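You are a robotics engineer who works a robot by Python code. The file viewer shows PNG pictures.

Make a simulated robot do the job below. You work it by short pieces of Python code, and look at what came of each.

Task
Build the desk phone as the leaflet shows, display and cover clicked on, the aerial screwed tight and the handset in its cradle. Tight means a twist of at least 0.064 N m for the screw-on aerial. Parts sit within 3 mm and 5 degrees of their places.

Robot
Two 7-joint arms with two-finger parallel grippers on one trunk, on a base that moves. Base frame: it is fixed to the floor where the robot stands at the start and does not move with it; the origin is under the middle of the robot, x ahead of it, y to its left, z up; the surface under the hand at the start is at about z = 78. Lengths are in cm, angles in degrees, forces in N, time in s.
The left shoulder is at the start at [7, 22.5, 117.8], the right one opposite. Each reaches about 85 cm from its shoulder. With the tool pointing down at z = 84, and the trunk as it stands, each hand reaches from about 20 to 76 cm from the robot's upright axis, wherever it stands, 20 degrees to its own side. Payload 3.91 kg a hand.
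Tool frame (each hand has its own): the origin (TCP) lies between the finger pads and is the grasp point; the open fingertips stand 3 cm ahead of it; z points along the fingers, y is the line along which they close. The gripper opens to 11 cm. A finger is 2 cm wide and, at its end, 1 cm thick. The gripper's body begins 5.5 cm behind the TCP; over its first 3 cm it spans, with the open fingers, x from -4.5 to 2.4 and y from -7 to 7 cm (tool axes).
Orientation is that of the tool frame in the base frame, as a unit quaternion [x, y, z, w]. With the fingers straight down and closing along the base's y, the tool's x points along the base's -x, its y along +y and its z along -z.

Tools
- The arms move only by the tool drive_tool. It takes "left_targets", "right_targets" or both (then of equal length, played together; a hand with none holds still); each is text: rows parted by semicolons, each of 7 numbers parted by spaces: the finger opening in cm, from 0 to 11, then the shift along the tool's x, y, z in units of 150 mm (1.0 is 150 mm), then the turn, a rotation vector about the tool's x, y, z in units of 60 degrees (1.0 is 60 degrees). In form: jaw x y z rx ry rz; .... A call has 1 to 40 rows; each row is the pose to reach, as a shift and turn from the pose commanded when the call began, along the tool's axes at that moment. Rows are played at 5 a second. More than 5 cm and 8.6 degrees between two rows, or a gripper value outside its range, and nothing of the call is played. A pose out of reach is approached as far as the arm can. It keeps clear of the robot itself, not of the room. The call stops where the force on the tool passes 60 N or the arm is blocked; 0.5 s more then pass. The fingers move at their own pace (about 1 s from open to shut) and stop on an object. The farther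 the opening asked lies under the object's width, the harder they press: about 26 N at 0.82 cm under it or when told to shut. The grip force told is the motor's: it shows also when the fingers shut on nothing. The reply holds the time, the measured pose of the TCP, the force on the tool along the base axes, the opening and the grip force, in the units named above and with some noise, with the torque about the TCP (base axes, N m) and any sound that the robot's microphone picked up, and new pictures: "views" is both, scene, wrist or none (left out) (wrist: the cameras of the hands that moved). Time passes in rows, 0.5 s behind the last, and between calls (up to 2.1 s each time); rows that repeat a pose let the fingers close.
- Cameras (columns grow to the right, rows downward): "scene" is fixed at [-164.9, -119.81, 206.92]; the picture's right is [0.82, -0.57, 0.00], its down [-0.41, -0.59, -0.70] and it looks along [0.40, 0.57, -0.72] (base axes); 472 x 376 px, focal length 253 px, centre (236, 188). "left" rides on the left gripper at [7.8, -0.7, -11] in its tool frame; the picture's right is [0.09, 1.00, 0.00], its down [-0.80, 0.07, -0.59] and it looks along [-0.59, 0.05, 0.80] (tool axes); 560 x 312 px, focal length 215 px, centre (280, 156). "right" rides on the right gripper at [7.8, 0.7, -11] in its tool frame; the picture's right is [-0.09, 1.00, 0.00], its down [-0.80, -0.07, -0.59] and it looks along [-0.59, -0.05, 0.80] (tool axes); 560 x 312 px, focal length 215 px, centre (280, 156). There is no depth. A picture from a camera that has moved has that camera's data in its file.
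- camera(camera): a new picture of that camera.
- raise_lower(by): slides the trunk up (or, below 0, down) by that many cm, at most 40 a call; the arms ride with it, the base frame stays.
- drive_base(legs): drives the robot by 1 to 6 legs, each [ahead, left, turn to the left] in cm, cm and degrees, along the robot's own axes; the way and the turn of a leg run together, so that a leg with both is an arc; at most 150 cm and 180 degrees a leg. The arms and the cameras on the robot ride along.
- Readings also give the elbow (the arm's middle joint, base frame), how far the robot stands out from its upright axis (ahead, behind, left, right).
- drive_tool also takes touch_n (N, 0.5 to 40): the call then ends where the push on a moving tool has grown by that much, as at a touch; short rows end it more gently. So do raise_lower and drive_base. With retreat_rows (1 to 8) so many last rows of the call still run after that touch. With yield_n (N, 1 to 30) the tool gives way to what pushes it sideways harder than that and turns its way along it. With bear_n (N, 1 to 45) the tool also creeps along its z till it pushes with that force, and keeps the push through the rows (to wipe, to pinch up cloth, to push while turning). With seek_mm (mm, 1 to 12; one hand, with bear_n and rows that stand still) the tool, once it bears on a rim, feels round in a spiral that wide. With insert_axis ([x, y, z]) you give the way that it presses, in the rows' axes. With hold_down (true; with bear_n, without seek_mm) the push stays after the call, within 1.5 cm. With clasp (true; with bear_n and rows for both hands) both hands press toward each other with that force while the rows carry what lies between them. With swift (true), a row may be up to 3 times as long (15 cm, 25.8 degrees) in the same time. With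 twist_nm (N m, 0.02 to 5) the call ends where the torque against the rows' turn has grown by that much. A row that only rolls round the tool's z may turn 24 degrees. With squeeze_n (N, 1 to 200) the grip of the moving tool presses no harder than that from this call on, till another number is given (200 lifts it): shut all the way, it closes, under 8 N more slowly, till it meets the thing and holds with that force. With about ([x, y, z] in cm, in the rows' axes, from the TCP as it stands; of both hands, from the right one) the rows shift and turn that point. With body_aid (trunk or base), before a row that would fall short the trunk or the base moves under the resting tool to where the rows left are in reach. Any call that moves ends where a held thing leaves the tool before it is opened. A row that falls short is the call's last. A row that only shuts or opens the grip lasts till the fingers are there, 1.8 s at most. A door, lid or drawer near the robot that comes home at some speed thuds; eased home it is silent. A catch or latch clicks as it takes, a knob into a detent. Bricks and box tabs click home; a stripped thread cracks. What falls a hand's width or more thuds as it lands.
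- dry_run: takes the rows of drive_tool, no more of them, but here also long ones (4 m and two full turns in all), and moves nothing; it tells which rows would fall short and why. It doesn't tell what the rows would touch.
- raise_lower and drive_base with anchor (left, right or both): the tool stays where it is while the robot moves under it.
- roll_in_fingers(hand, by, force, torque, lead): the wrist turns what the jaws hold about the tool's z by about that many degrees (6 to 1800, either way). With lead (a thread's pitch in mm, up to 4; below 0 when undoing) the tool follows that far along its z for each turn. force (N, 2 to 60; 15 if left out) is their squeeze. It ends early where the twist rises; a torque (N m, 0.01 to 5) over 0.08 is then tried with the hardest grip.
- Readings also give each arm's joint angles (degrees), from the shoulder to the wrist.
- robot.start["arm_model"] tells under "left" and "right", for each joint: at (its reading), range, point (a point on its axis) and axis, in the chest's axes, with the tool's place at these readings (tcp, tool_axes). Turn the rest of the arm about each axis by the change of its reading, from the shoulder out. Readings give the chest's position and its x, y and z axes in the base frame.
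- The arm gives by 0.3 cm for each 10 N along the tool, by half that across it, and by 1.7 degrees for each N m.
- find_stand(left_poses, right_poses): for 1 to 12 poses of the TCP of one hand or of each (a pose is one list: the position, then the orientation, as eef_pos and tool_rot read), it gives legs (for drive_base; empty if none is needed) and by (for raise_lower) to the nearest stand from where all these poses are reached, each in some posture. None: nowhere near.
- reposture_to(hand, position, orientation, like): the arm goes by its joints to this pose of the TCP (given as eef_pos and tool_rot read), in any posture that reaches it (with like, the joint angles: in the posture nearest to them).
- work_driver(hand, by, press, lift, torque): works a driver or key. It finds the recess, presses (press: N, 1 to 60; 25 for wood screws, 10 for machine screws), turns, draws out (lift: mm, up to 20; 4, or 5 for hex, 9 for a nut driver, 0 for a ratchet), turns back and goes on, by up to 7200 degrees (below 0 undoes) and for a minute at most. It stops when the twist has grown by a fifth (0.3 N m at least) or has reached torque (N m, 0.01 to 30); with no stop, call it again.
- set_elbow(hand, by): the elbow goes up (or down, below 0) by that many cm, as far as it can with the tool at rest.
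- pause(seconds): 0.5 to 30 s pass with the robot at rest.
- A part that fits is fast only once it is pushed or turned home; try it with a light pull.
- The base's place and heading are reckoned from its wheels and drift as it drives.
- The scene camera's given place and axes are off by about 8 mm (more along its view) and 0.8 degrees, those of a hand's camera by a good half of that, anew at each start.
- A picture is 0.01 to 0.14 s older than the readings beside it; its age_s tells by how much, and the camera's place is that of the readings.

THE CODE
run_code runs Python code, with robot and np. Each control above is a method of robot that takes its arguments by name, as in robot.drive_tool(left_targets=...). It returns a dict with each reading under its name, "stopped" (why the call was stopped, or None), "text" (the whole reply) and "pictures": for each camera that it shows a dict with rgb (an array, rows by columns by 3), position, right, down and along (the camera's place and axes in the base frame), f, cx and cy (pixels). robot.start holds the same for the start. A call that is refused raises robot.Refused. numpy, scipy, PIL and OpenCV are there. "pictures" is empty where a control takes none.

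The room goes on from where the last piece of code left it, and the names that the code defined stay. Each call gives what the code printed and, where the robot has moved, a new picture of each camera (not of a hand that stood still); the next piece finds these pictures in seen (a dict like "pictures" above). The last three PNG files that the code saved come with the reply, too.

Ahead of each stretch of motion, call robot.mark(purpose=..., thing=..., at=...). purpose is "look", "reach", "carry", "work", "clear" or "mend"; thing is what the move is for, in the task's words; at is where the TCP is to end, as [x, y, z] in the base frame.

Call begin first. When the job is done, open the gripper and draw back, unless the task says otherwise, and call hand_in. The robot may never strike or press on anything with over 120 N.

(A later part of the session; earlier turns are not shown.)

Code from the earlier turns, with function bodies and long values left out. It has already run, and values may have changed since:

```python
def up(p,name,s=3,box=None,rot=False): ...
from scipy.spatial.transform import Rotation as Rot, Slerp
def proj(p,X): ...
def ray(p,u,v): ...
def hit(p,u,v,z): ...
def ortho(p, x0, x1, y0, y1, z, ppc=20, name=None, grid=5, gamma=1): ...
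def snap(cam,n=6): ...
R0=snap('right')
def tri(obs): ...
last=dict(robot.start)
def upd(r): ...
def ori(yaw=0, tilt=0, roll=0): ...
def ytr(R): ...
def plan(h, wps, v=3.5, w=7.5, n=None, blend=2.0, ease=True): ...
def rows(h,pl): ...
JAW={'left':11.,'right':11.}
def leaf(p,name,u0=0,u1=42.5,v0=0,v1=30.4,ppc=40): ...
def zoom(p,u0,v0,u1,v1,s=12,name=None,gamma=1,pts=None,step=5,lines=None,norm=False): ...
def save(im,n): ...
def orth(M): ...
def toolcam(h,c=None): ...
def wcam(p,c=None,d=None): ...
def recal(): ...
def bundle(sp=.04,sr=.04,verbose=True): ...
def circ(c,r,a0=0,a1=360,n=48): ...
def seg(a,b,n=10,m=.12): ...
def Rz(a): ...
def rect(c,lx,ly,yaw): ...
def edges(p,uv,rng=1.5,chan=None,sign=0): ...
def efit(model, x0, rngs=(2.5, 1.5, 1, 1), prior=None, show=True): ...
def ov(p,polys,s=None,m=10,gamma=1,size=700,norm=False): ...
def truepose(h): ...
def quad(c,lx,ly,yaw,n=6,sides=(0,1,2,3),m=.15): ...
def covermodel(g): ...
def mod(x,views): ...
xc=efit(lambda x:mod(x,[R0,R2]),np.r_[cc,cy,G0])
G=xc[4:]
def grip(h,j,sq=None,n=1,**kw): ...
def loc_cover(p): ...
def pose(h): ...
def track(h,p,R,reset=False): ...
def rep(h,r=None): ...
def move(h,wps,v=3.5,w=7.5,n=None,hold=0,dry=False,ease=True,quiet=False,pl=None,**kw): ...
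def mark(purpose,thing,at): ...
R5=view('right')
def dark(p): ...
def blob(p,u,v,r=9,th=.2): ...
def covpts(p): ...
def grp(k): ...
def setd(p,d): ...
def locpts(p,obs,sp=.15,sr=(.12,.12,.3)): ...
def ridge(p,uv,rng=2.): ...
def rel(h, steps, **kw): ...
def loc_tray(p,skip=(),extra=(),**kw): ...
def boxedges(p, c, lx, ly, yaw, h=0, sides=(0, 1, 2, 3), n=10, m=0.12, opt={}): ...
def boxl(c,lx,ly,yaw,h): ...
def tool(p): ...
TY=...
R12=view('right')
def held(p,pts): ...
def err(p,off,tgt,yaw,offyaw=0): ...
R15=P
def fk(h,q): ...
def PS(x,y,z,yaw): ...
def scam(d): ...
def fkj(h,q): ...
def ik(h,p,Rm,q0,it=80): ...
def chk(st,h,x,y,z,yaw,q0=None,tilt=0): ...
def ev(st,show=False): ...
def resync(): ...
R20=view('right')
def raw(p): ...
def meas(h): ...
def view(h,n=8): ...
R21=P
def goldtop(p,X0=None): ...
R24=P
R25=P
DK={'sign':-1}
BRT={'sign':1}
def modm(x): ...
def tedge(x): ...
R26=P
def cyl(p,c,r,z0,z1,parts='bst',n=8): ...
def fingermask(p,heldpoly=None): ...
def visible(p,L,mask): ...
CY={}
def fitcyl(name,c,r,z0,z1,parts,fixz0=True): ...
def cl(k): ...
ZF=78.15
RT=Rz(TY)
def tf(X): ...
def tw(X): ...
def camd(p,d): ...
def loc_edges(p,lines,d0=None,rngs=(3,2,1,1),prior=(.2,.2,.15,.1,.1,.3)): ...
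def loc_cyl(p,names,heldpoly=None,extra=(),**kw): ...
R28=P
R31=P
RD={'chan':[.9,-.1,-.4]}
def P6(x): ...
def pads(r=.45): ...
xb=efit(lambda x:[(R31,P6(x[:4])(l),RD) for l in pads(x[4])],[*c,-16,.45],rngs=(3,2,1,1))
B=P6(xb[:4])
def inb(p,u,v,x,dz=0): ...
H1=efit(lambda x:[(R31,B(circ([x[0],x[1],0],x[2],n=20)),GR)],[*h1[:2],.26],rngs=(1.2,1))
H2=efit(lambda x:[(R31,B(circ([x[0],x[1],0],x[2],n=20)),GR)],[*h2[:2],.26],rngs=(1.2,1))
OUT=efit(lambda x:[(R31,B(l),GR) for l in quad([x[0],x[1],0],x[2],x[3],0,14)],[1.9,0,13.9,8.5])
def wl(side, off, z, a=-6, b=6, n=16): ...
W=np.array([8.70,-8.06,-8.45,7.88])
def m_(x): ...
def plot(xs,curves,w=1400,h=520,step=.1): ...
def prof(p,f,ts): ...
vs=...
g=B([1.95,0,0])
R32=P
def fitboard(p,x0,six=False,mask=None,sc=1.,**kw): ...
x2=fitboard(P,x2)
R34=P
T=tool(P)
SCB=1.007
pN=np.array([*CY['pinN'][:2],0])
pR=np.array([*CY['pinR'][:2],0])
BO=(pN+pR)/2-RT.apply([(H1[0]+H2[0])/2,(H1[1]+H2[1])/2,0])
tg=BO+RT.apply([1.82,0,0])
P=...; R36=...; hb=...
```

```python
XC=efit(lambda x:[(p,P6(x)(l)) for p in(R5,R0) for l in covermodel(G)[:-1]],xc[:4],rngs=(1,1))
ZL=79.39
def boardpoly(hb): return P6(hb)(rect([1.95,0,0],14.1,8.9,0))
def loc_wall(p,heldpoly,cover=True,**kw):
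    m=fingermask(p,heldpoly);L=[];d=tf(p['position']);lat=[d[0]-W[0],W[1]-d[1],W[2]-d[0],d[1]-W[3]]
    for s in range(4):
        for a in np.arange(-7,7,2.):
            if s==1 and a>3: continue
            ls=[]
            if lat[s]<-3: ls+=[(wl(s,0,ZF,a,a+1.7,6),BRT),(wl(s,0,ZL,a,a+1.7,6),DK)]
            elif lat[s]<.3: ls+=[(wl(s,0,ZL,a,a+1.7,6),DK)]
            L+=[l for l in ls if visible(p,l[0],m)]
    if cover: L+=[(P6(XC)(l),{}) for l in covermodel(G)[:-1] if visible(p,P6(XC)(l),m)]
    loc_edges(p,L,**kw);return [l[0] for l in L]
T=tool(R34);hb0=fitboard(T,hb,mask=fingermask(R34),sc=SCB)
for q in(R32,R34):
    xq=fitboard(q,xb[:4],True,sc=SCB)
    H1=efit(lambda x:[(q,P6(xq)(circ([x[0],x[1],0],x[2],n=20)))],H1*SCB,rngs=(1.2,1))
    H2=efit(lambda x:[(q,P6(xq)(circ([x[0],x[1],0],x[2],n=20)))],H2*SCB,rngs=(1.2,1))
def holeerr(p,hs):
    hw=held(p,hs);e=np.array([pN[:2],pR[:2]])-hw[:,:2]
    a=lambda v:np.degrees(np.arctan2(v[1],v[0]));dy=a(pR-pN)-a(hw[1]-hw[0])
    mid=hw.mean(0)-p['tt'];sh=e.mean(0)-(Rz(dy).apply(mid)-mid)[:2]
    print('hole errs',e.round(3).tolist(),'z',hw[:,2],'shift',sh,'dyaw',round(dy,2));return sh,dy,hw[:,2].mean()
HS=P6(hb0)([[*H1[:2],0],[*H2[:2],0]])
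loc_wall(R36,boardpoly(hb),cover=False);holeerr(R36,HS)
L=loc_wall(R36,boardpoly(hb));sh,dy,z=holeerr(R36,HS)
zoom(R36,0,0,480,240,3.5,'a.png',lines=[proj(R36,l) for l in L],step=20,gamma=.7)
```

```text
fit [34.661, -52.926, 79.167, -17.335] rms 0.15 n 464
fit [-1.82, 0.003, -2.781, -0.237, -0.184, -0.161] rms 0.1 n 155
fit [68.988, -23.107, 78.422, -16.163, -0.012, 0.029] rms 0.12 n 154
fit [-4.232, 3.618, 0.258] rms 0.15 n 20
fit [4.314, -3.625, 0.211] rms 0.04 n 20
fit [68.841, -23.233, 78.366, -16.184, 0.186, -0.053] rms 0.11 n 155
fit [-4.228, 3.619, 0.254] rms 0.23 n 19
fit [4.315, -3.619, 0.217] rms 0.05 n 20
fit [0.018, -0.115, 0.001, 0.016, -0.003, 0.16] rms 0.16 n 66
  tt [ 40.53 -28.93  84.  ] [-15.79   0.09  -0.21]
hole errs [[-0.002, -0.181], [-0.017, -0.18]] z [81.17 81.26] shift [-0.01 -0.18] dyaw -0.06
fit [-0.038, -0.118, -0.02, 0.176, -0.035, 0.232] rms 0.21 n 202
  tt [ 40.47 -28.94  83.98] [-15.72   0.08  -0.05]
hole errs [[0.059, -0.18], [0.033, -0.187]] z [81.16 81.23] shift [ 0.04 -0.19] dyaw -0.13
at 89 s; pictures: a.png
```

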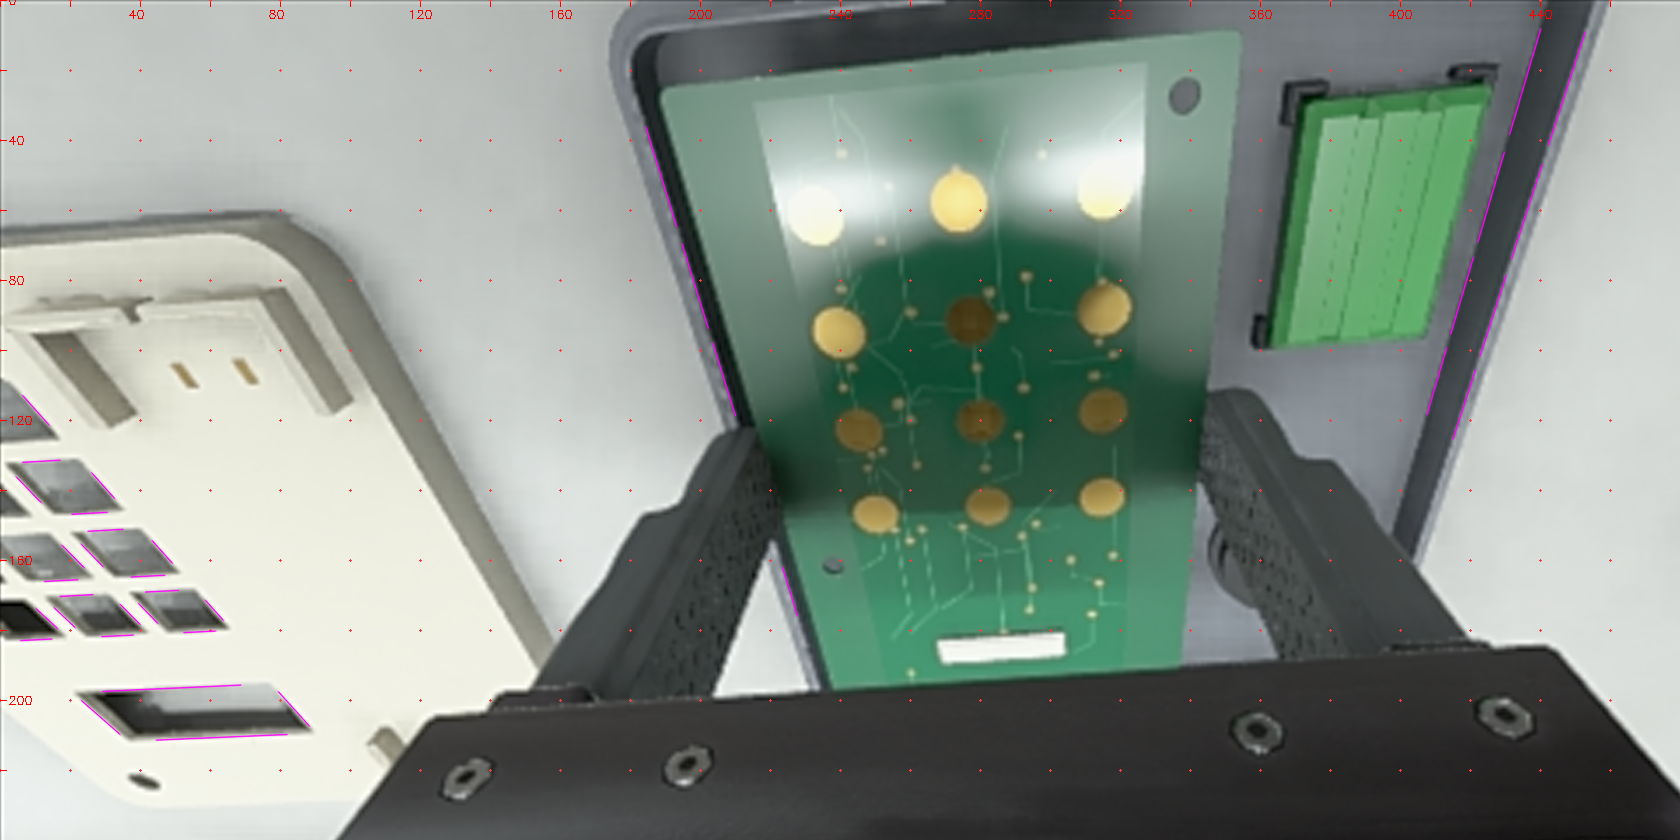

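```python
r=rel('right',[(sh[0]*.8,sh[1]*.7,80.2-z,dy)],v=.4)
P=view('right');R37=P;L=loc_wall(P,boardpoly(hb));sh,dy,z=holeerr(P,HS)
def holepic(P):
    save(np.hstack([ov(P,[held(P,circ(h_,.26)),(circ([*q[:2],79.8],.182),1)],m=12,gamma=.7) for h_,q in zip(HS,(pN,pR))]),'a.png')
holepic(P)
```

```text
right t 90.1 pos [ 40.65 -29.01  82.93] ytr [-15.92   0.03  -0.12] F [-0.7, 0.7, -0.3] T [0.03, -0.02, -0.06] open 8.71 grip 15.1 stop None
view right 37 tt [ 40.65 -29.01  82.93] ytr [-15.86   0.04  -0.13] cmd [ 40.61 -29.1   82.99] [-15.95   0.01  -0.04] joints [44.9, 132.5, -122.3, 126.1, -18.5, -5.7, 129.0]
fit [-0.001, -0.06, -0.028, 0.03, -0.016, 0.166] rms 0.21 n 178
  tt [ 40.59 -29.14  82.95] [-15.7    0.05  -0.09]
hole errs [[-0.057, 0.032], [-0.088, 0.023]] z [80.13 80.2 ] shift [-0.07  0.02] dyaw -0.16
at 90 s; pictures: scene, right, a.png
```

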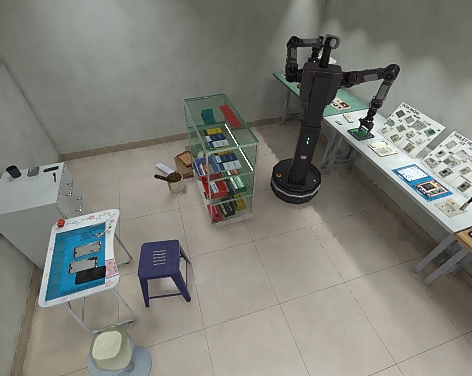

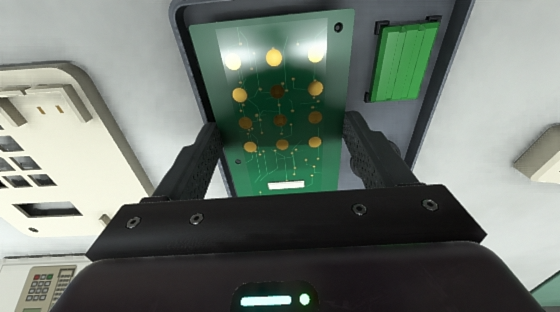

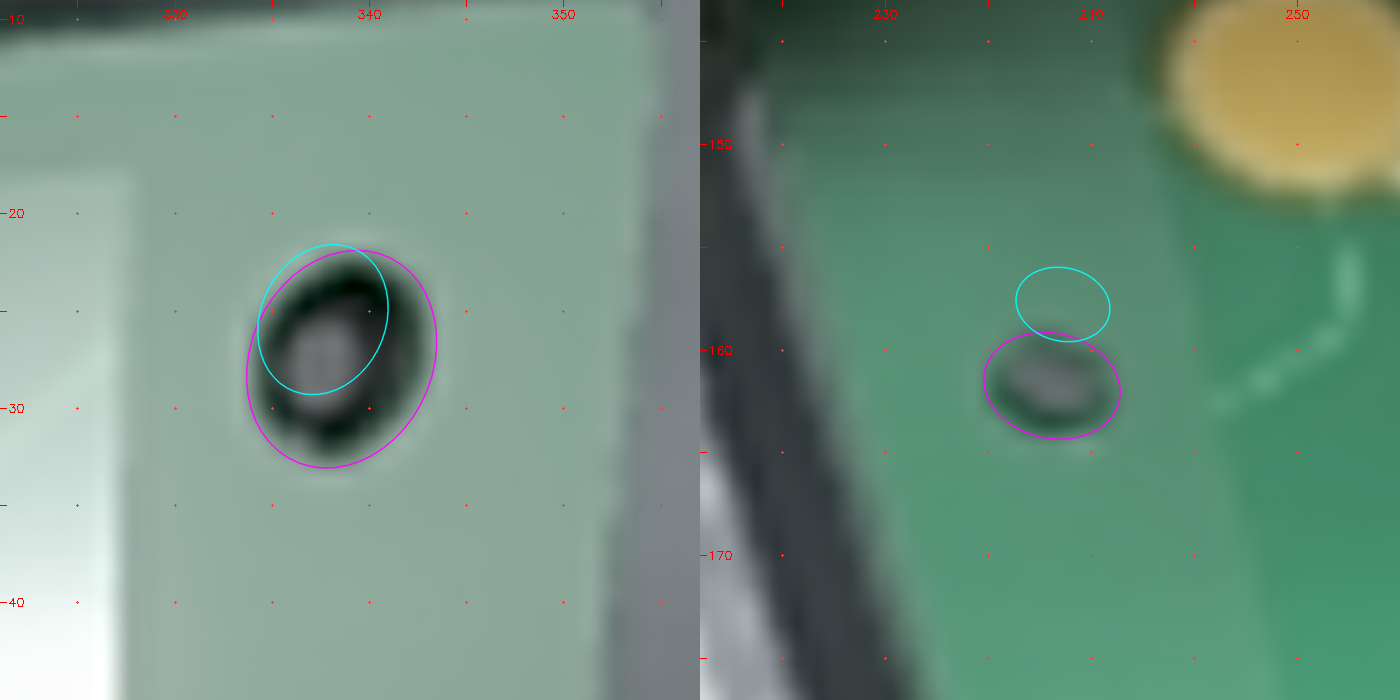

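```python
r=rel('right',[(0,0,-.52,-.1)],v=.13,touch_n=3)
P=view('right');R38=P;hb=fitboard(tool(P),hb,mask=fingermask(P),sc=SCB);L=loc_wall(P,boardpoly(hb));sh,dy,z=holeerr(P,HS)
holepic(P);zoom(P,170,90,250,170,10,'b.png',gamma=.6)
```

```text
right t 91.9 pos [ 40.65 -29.17  82.6 ] ytr [-15.92   0.04  -0.13] F [0.2, -0.5, 0.0] T [0.05, 0.02, -0.02] open 8.71 grip 14.7 stop stopped in row 6 (right hand): the force on the tool changed by as much as was asked; the commanded pose now lies on the row's line, as far along as the tool got
   >> stopped in row 6 (right hand): the force on the tool changed by as much as was asked; the commanded pose now lies on the row's line, as far along as the tool got
view right 38 tt [ 40.65 -29.17  82.6 ] ytr [-15.98   0.07  -0.14] cmd [ 40.65 -29.17  82.6 ] [-15.98   0.03  -0.09] joints [45.2, 131.8, -122.9, 125.5, -18.0, -5.8, 128.9]
fit [-1.818, 0.005, -2.782, -0.243, -0.215, -0.218] rms 0.13 n 143
fit [-0.085, -0.02, 0.018, 0.045, -0.022, 0.253] rms 0.18 n 177
  tt [ 40.62 -29.21  82.6 ] [-15.73   0.07  -0.09]
hole errs [[-0.085, 0.098], [-0.111, 0.092]] z [79.78 79.85] shift [-0.1   0.09] dyaw -0.13
at 92 s; pictures: scene, right, a.png, b.png
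```

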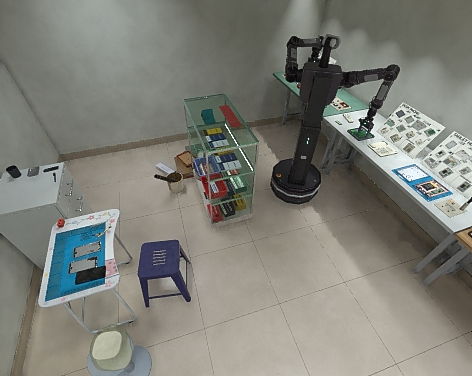

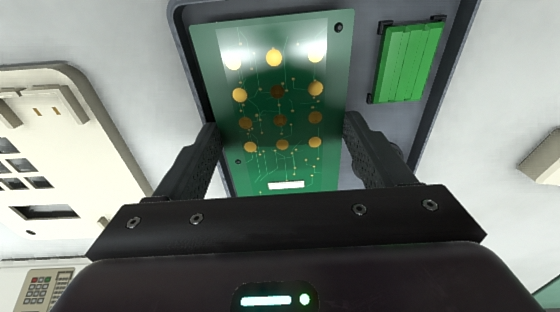

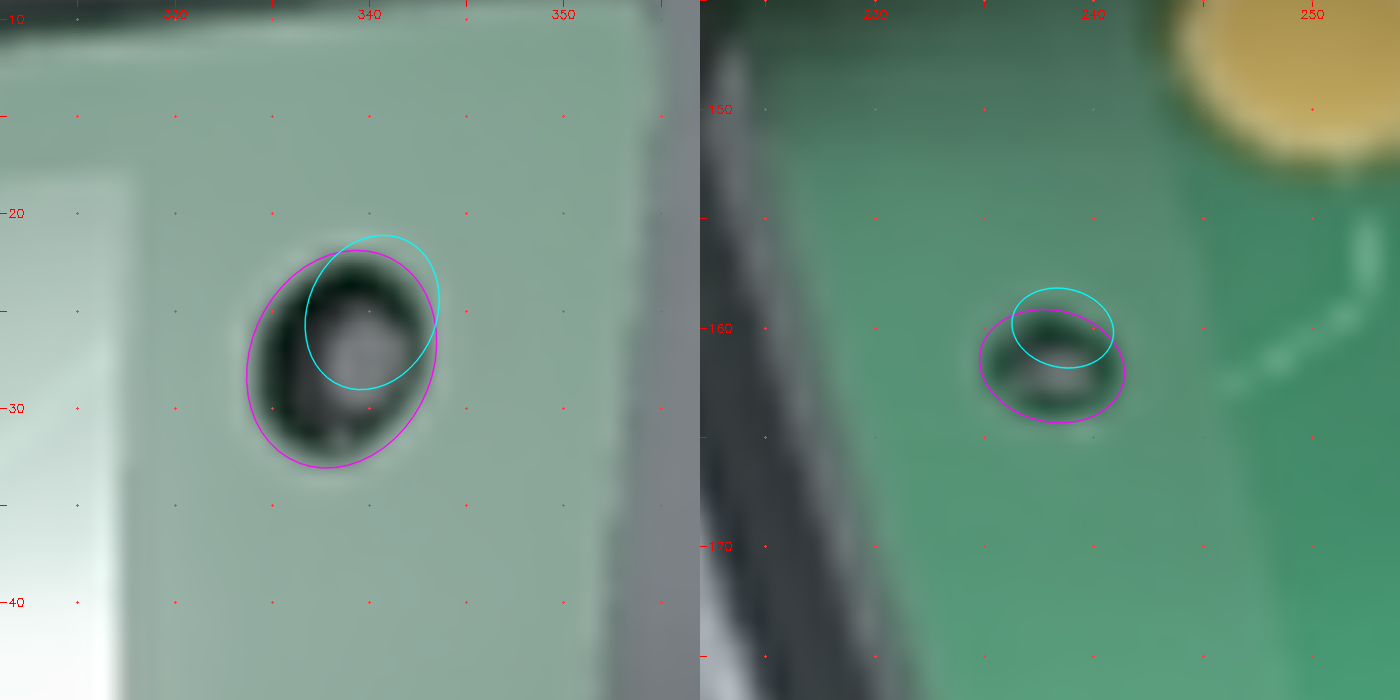

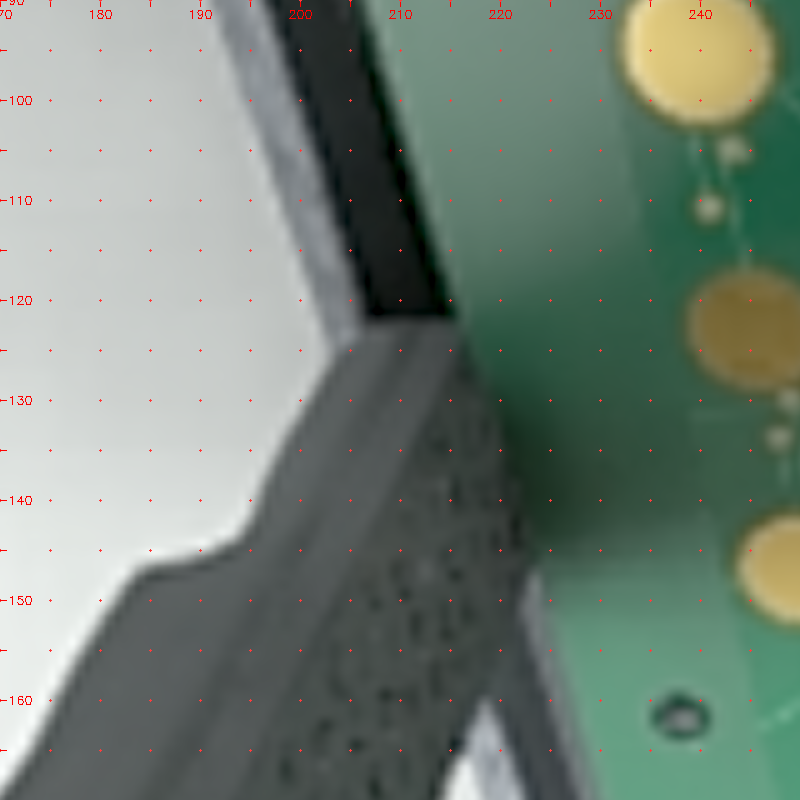

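```python
p,R=pose('right');q=p+RT.apply([-.02,.08,0]);j=JAW['right']
r=move('right',None,pl=[(q-[0,0,z],R,j) for z in(0,.03,.1,.17,.22,.22)],touch_n=4)
P=view('right');R39=P;hb=fitboard(tool(P),hb,mask=fingermask(P),sc=SCB);L=loc_wall(P,boardpoly(hb));sh,dy,z=holeerr(P,HS)
holepic(P);zoom(P,170,90,250,170,10,'b.png',gamma=.6)
```

```text
right t 93.3 pos [ 40.58 -29.02  82.64] ytr [-15.83  -0.04  -0.23] F [1.1, 1.5, 1.8] T [-0.02, 0.0, 0.02] open 8.71 grip 15.0 stop stopped in row 5 (right hand): the force on the tool changed by as much as was asked; the commanded pose now lies on the row's line, as far along as the tool got
   >> stopped in row 5 (right hand): the force on the tool changed by as much as was asked; the commanded pose now lies on the row's line, as far along as the tool got
view right 39 tt [ 40.58 -29.02  82.64] ytr [-15.8   -0.    -0.21] cmd [ 40.58 -29.02  82.64] [-15.91  -0.01  -0.16] joints [45.1, 131.7, -122.9, 125.6, -18.0, -6.0, 129.0]
fit [-1.82, 0.005, -2.779, -0.249, -0.228, -0.226] rms 0.14 n 145
fit [-0.041, -0.235, -0.082, 0.055, -0.053, 0.152] rms 0.19 n 189
  tt [ 40.56 -29.16  82.59] [-15.65   0.03  -0.15]
hole errs [[-0.02, 0.059], [-0.058, 0.044]] z [79.77 79.84] shift [-0.04  0.05] dyaw -0.21
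at 93 s; pictures: scene, a.png, b.png
```

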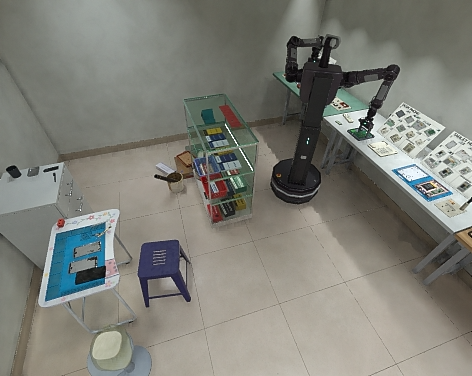

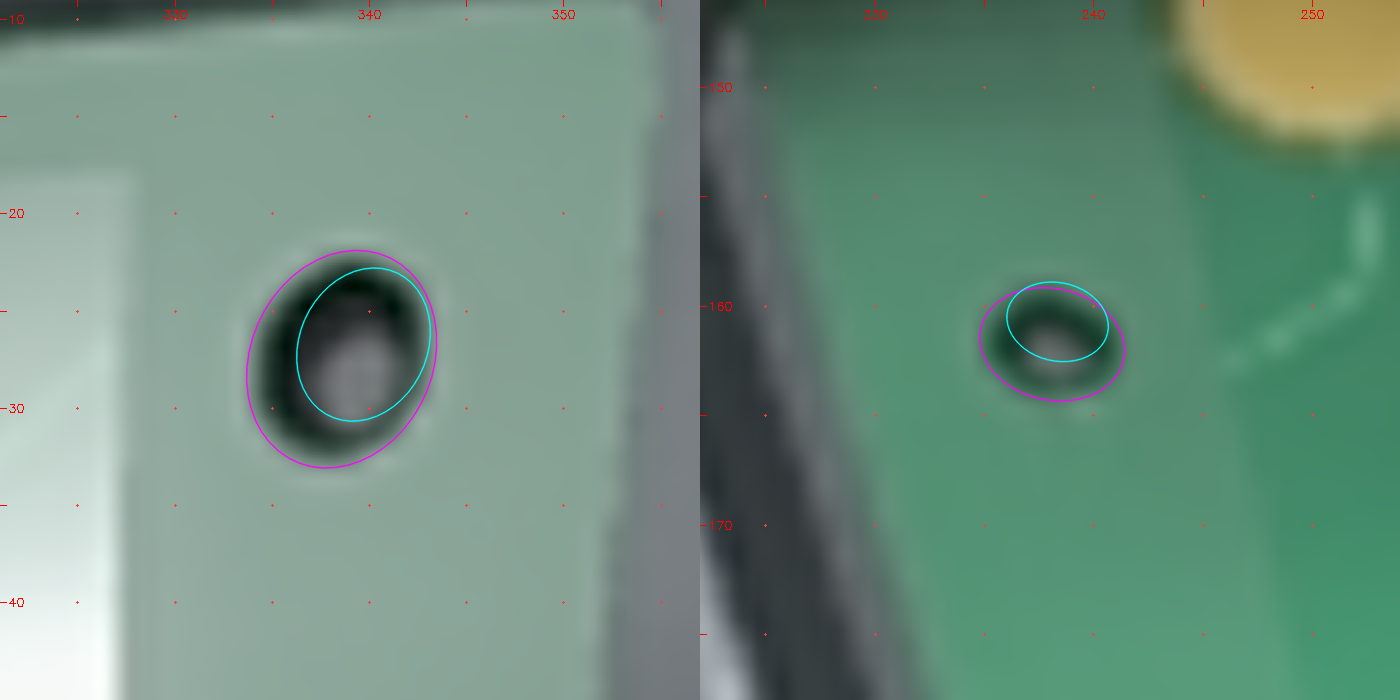

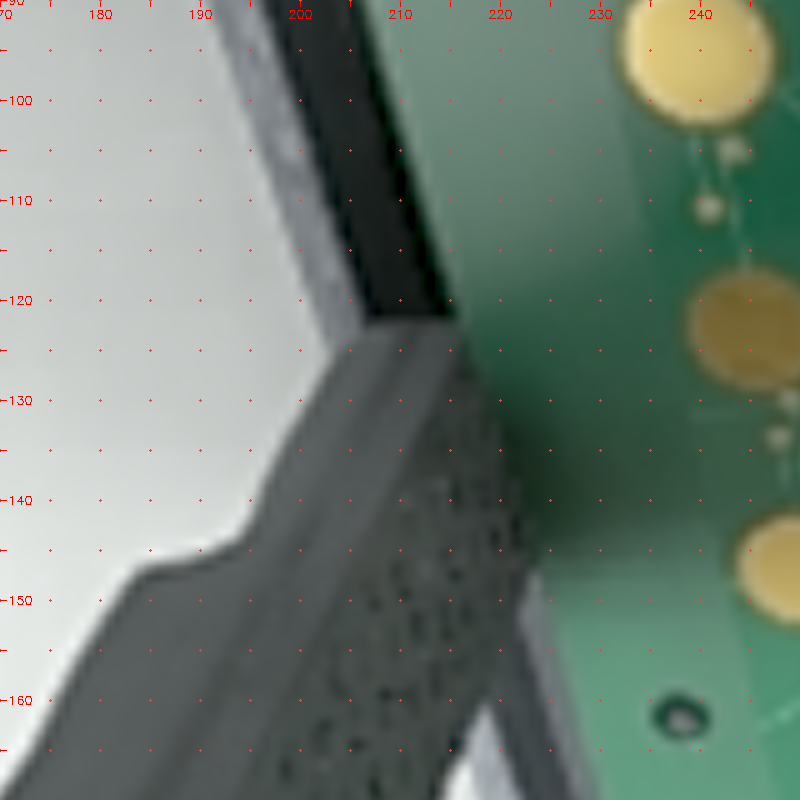

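```python
p,R=pose('right');piv=p+RT.apply([0,-5.3,-3]);j=JAW['right']
pl=[]
for a in(.5,1.1,1.7,2.2,2.6):
    Q=Rot.from_rotvec(RT.apply([-np.radians(a),0,0]));pl.append((piv+Q.apply(p-piv)+[0,0,.02],Q*R,j))
r=move('right',None,pl=pl,touch_n=5)
P=view('right');hb=fitboard(tool(P),hb,mask=fingermask(P),sc=SCB);L=loc_wall(P,boardpoly(hb));sh,dy,z=holeerr(P,HS)
holepic(P)
```

```text
right t 94.8 pos [ 40.59 -28.88  82.35] ytr [-15.98   0.17  -2.64] F [-0.1, -0.4, -0.3] T [-0.02, 0.01, -0.02] open 8.71 grip 15.9 stop None
view right 40 tt [ 40.59 -28.88  82.35] ytr [-15.97   0.19  -2.63] cmd [ 40.6  -28.89  82.38] [-15.93   0.05  -2.72] joints [44.9, 130.3, -121.7, 126.4, -20.1, -9.4, 131.2]
fit [-1.819, 0.005, -2.781, -0.25, -0.231, -0.244] rms 0.13 n 145
fit [-0.033, -0.074, 0.024, -0.117, 0.001, 0.2] rms 0.2 n 204
  tt [ 40.55 -28.96  82.36] [-15.77   0.22  -2.74]
hole errs [[0.003, -0.028], [-0.017, -0.04]] z [79.36 79.79] shift [-0.01 -0.04] dyaw -0.12
at 95 s; pictures: scene, a.png
```

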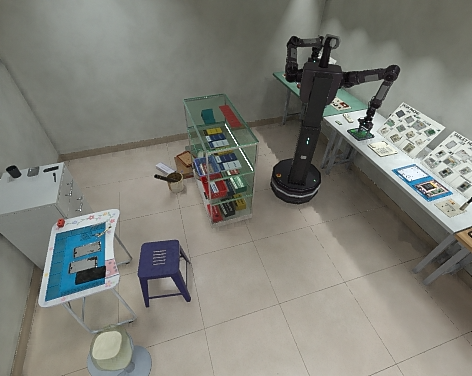

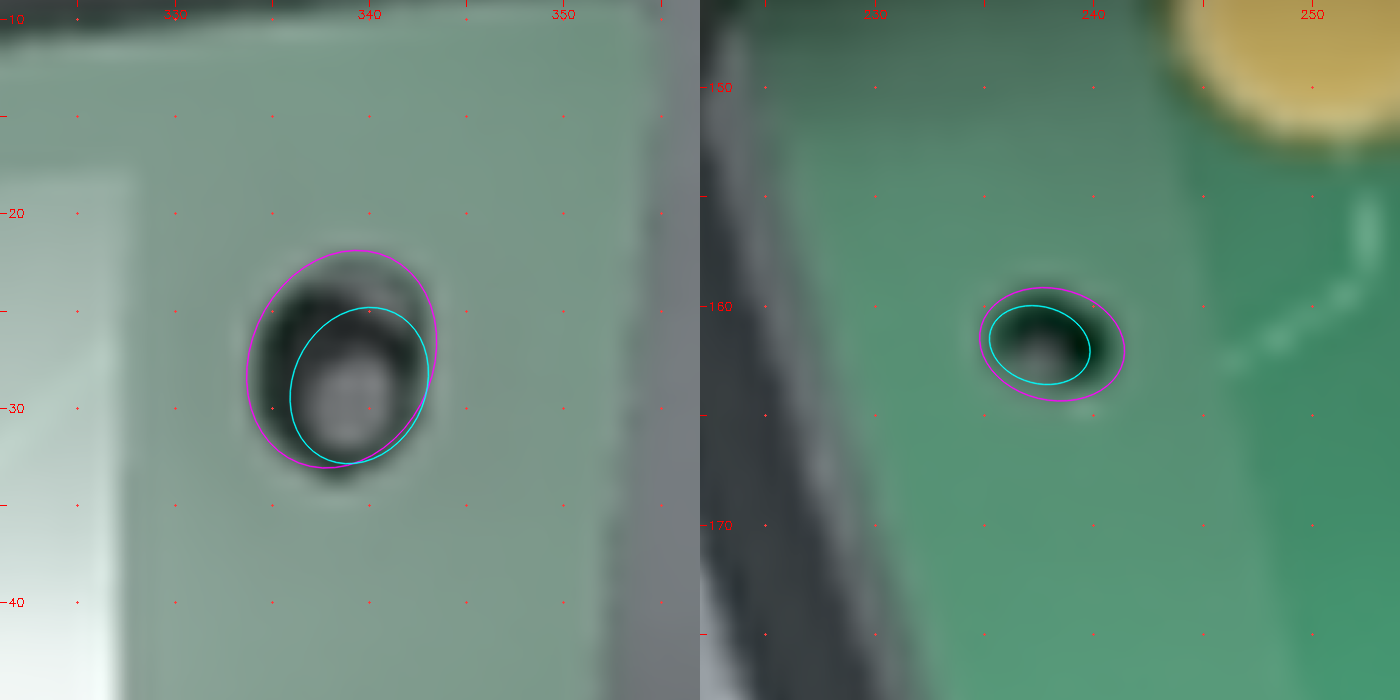

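```python
mark('clear','circuit board',[40.6,-27,86])
grip('right',9.4)
p,R=pose('right')
r=move('right',[(p+[0,0,1.8],ori(TY),None),([41.5,-27.5,86],ori(-12),9.0)],v=2)
P=view('right');R41=P
L=loc_wall(P,None);loc_cyl(P,['boss','stud'],extra=[(l,{}) for l in L if abs(l[0,2]-ZL)>.01])
XB=fitboard(P,[BO[0],BO[1],79.32,TY],True,sc=SCB)
zoom(P,150,0,460,200,5,'a.png',gamma=.7)
```

```text
right t 95.6 pos [ 40.58 -28.91  82.39] ytr [-15.97   0.14  -2.7 ] F [0.1, -0.5, -0.5] T [0.01, 0.03, 0.02] open 9.43 grip 0.0 stop None
   >> left_mean force: [-0.01, 0.01, -0.05] | right_mean force: [-0.01, 0.19, -0.08]
right t 96.8 pos [ 41.54 -27.56  86.04] ytr [-11.99  -0.02  -0.03] F [-0.2, -0.6, -0.3] T [-0.02, -0.03, -0.01] open 8.94 grip 0.0 stop None
view right 41 tt [ 41.54 -27.56  86.04] ytr [-12.05  -0.03  -0.06] cmd [ 41.51 -27.52  86.01] [-12.    -0.    -0.01] joints [41.2, 137.1, -114.2, 131.0, -22.9, -3.9, 128.1]
fit [-0.123, 0.044, -0.052, 0.089, 0.018, 0.418] rms 0.2 n 273
  tt [ 41.46 -27.63  86.07] [-11.63  -0.07   0.03]
['boss', 'stud']
fit [-0.102, 0.034, -0.052, 0.1, 0.018, 0.373] rms 0.21 n 219
  tt [ 41.48 -27.65  86.07] [-11.68  -0.07   0.04]
fit [38.726, -28.601, 79.306, -15.917, -0.022, 0.002] rms 0.16 n 150
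at 97 s; pictures: scene, right, a.png
```

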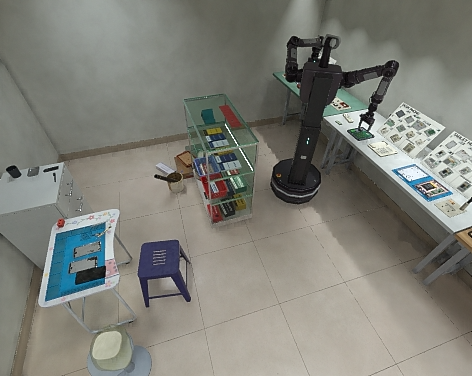

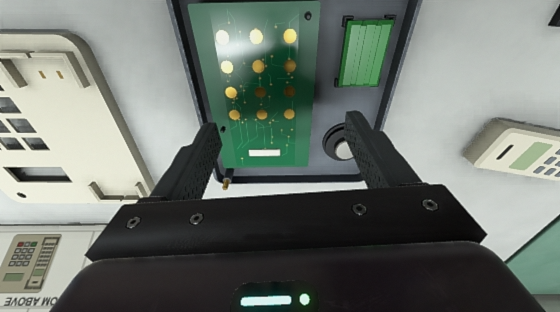

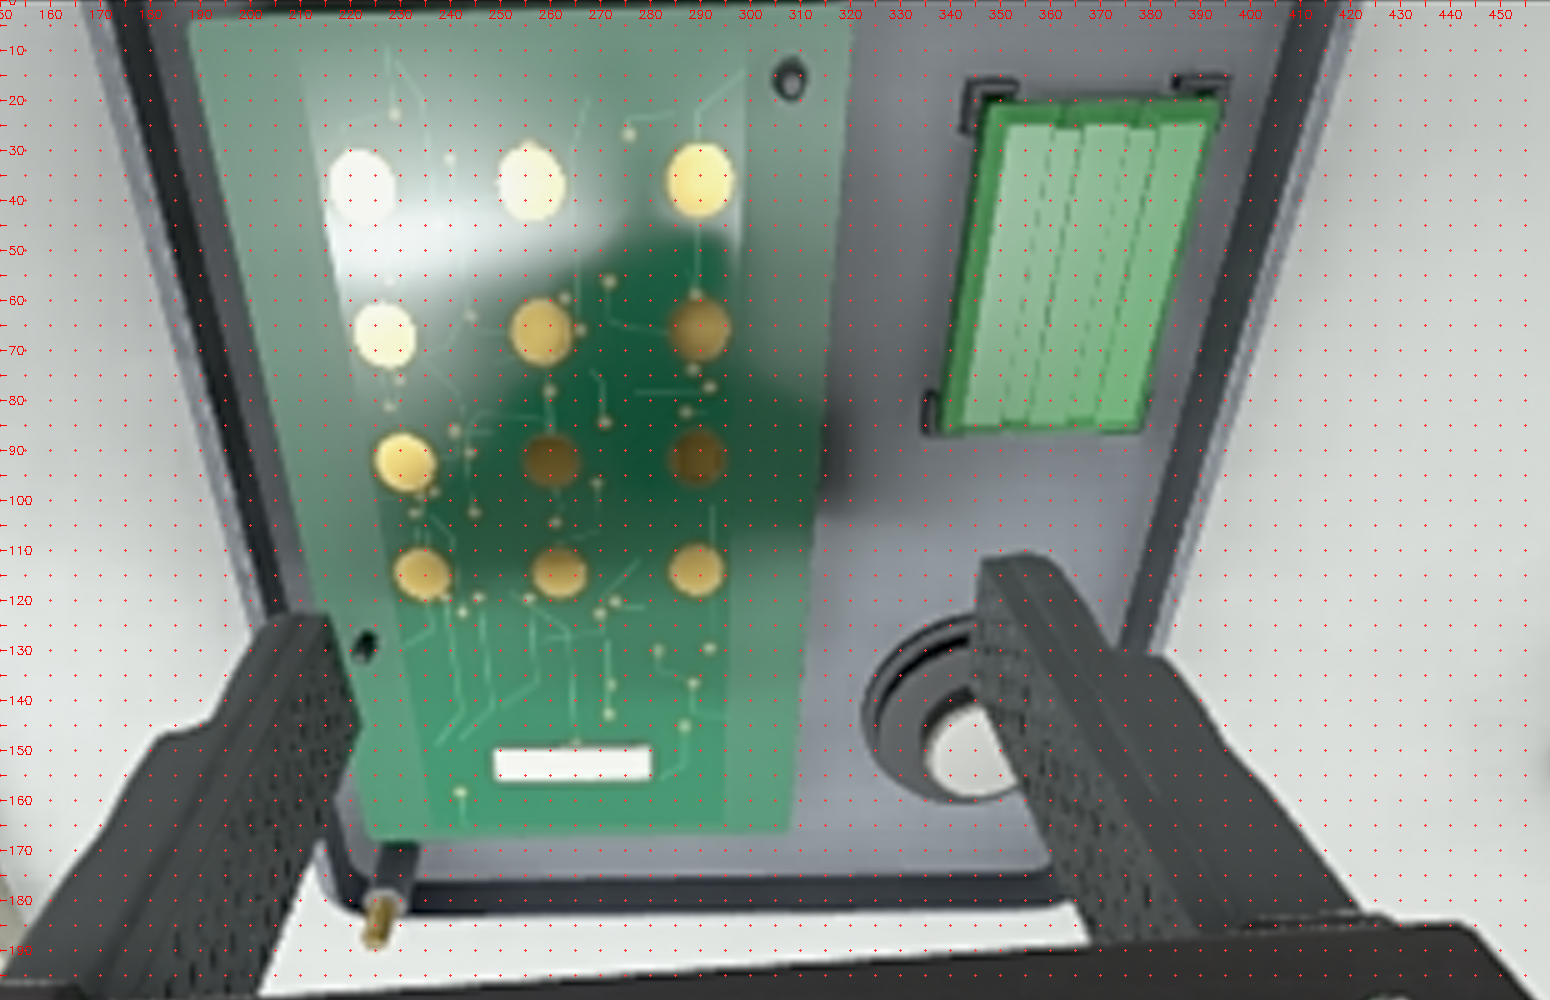

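```python
xq=fitboard(R34,xb[:4],True,sc=SCB)
x20=fitboard(R20,[68.75,-23.2,78.45,-16.1],True,sc=SCB);x24=fitboard(R21,[68.75,-23.2,78.45,-16.1],True,sc=SCB)
CON=efit(lambda x:[(p,P6(xx)(l),BRT) for p,xx in((R34,xq),(R41,XB),(R31,fitb31),(R21,x24)) for l in quad(x[:3],x[3],x[4],0,5)],[7.04,0,.2,.65,3.0],rngs=(1.5,1,1)) if (fitb31:=fitboard(R31,xb[:4],True,sc=SCB)) is not None else None
DS=efit(lambda x:[(p,l,BRT) for p in(R25,R26,R0) for l in quad(x[:3],x[4],x[5],x[3],8)],[41.15,-3.1,78.5,-13.5,2.1,6],rngs=(3,2,1,1))
DF=efit(lambda x:sum([boxedges(p,[x[0],x[1],DS[2]],x[2],x[3],DS[3],x[4],opt=DK) for p in(R25,R26,R0)],[]),[DS[0],DS[1],2.7,6.7,.5],rngs=(2,1,1))
save(np.vstack([np.hstack([ov(p,boxl([*DF[:2],DS[2]],DF[2],DF[3],DS[3],DF[4]),size=800,m=5,gamma=.6) for p in(R26,R0)])[150:650],zoom(R26,335,130,450,185,1600/115+1e-6,gamma=.6)[:,:1600]]),'a.png')
leaf(R15,'b.png',0,11,9,18,110)
```

```text
fit [68.841, -23.233, 78.366, -16.184, 0.186, -0.053] rms 0.11 n 155
fit [69.115, -23.001, 78.242, -15.879, 0.1, 0.179] rms 0.23 n 39
fit [69.342, -22.798, 78.227, -15.61, -0.155, 0.318] rms 0.22 n 38
fit [68.956, -23.153, 78.352, -16.165, 0.158, -0.042] rms 0.1 n 156
fit [7.046, 0.0, 0.191, 0.763, 3.052] rms 0.25 n 80
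fit [41.217, -2.79, 78.299, -12.93, 2.179, 6.155] rms 0.14 n 96
fit [41.276, -2.582, 2.927, 6.554, 1.162] rms 0.15 n 91
at 97 s; pictures: a.png, b.png
```

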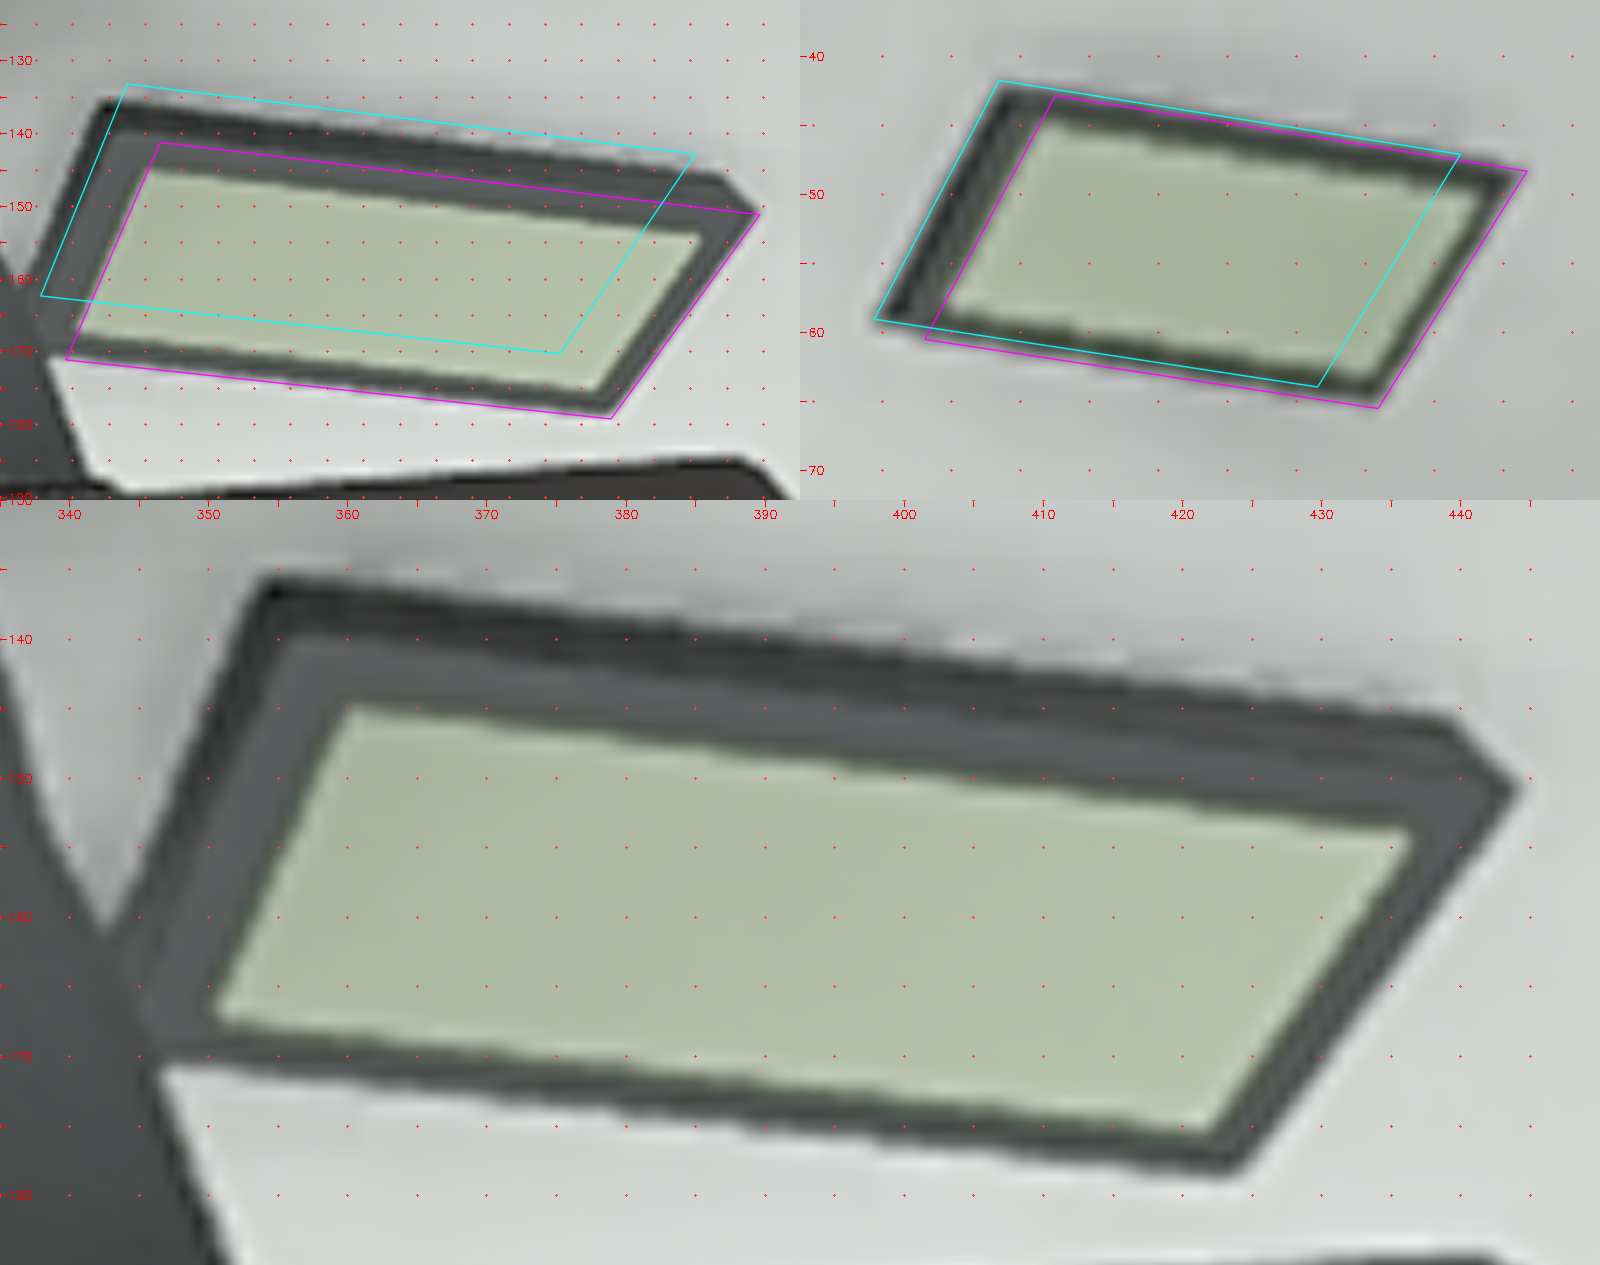

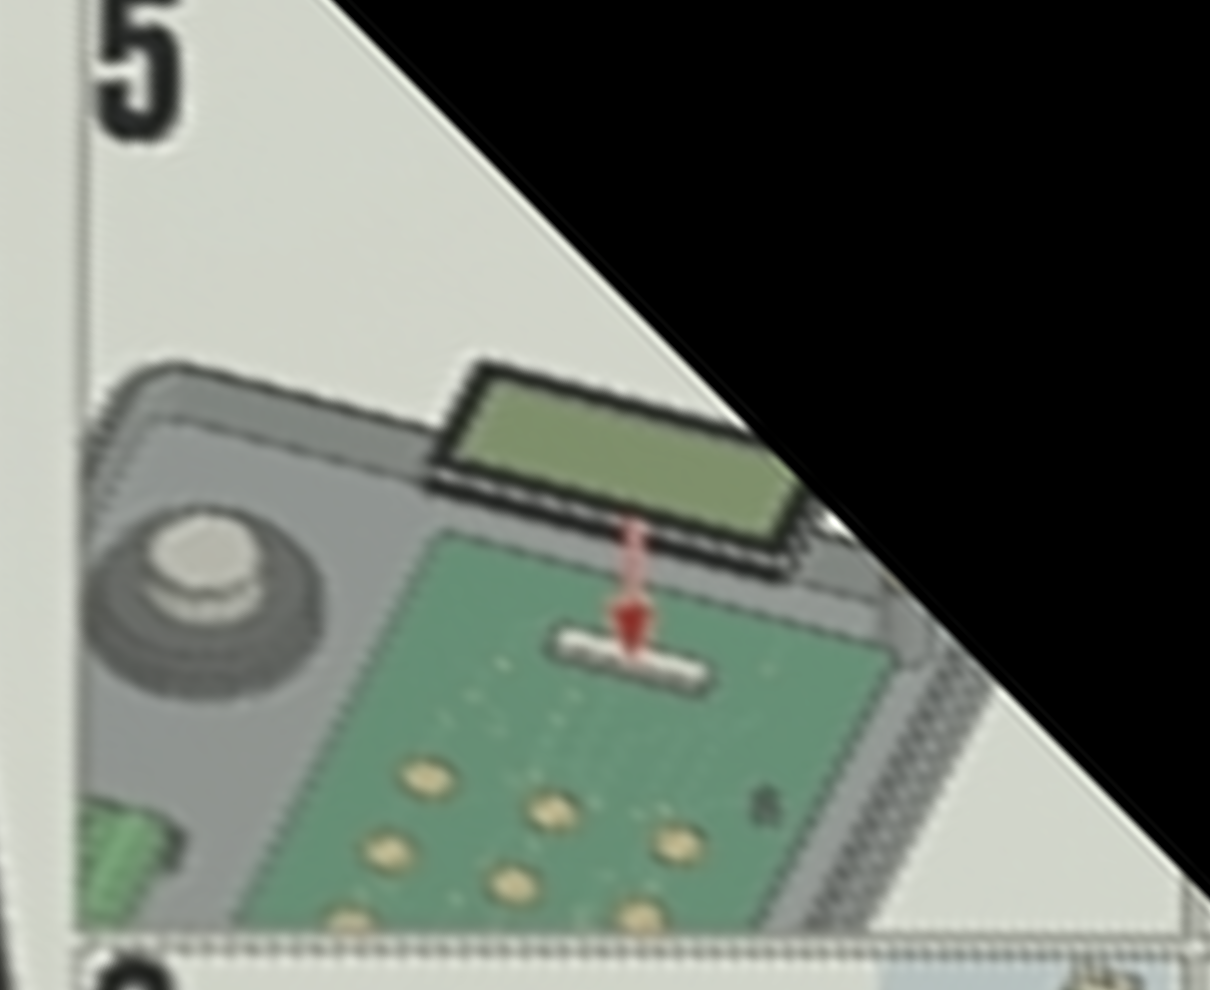

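```python
wp=[([42.5,-20,85],ori(15),7),([41.6,-6,83.8],ori(68),4.2),([41.2,-2.9,83.2],ori(77),3.9),([41.2,-2.9,82.4],None,None)]
move('right',wp,dry=True,v=3)
```

```text
14 every row is in reach
at 97 s; pictures: scene
```

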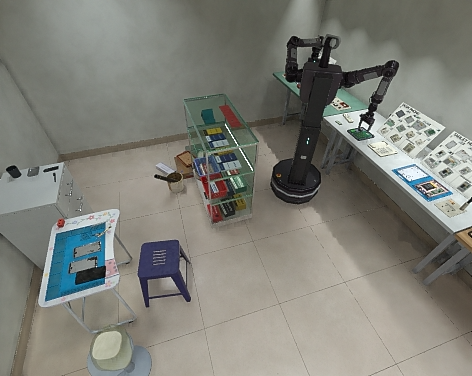

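```python
mark('reach','display',[41.2,-2.9,81.2])
r=move('right',wp,v=3)
P=view('right');R42=P;print(last['trunk travel left (down, up)'])
y=efit(lambda x:[(P,l,BRT) for l in quad([x[0],x[1],78.5],x[3],x[4],x[2],10)],[41.2,-2.9,77,6.1,2.15],rngs=(4,2,1,1));print(y[:2]-P['tt'][:2],y[2]-ytr(P['Rt'])[0])
f=efit(lambda x:boxedges(P,[y[0],y[1],78.5],x[0],x[1],y[2],x[2],opt=DK),[6.8,2.8,.55],rngs=(2,1,1))
save(ov(P,boxl([y[0],y[1],78.5],f[0],f[1],y[2],f[2])+[rect([y[0],y[1],78.5],y[3],y[4],y[2])],size=900,gamma=.7),'a.png')
```

```text
right t 100.3 pos [41.25 -3.04 82.4 ] ytr [76.79 -0.01 -0.08] F [-0.1, -0.4, 0.1] T [0.02, 0.0, -0.01] open 3.84 grip 0.1 stop None
view right 42 tt [41.25 -3.04 82.4 ] ytr [76.77 -0.02 -0.15] cmd [41.21 -2.94 82.4 ] [76.96 -0.   -0.02] joints [40.3, 90.3, -86.1, 138.7, -55.6, -32.7, 95.0]
[-73.4, 20.6]
fit [41.138, -3.014, 76.948, 6.028, 2.12] rms 0.14 n 40
[-0.11  0.03] 0.17968633872595774
fit [6.886, 2.967, 0.798] rms 0.14 n 40
at 100 s; pictures: scene, right, a.png
```

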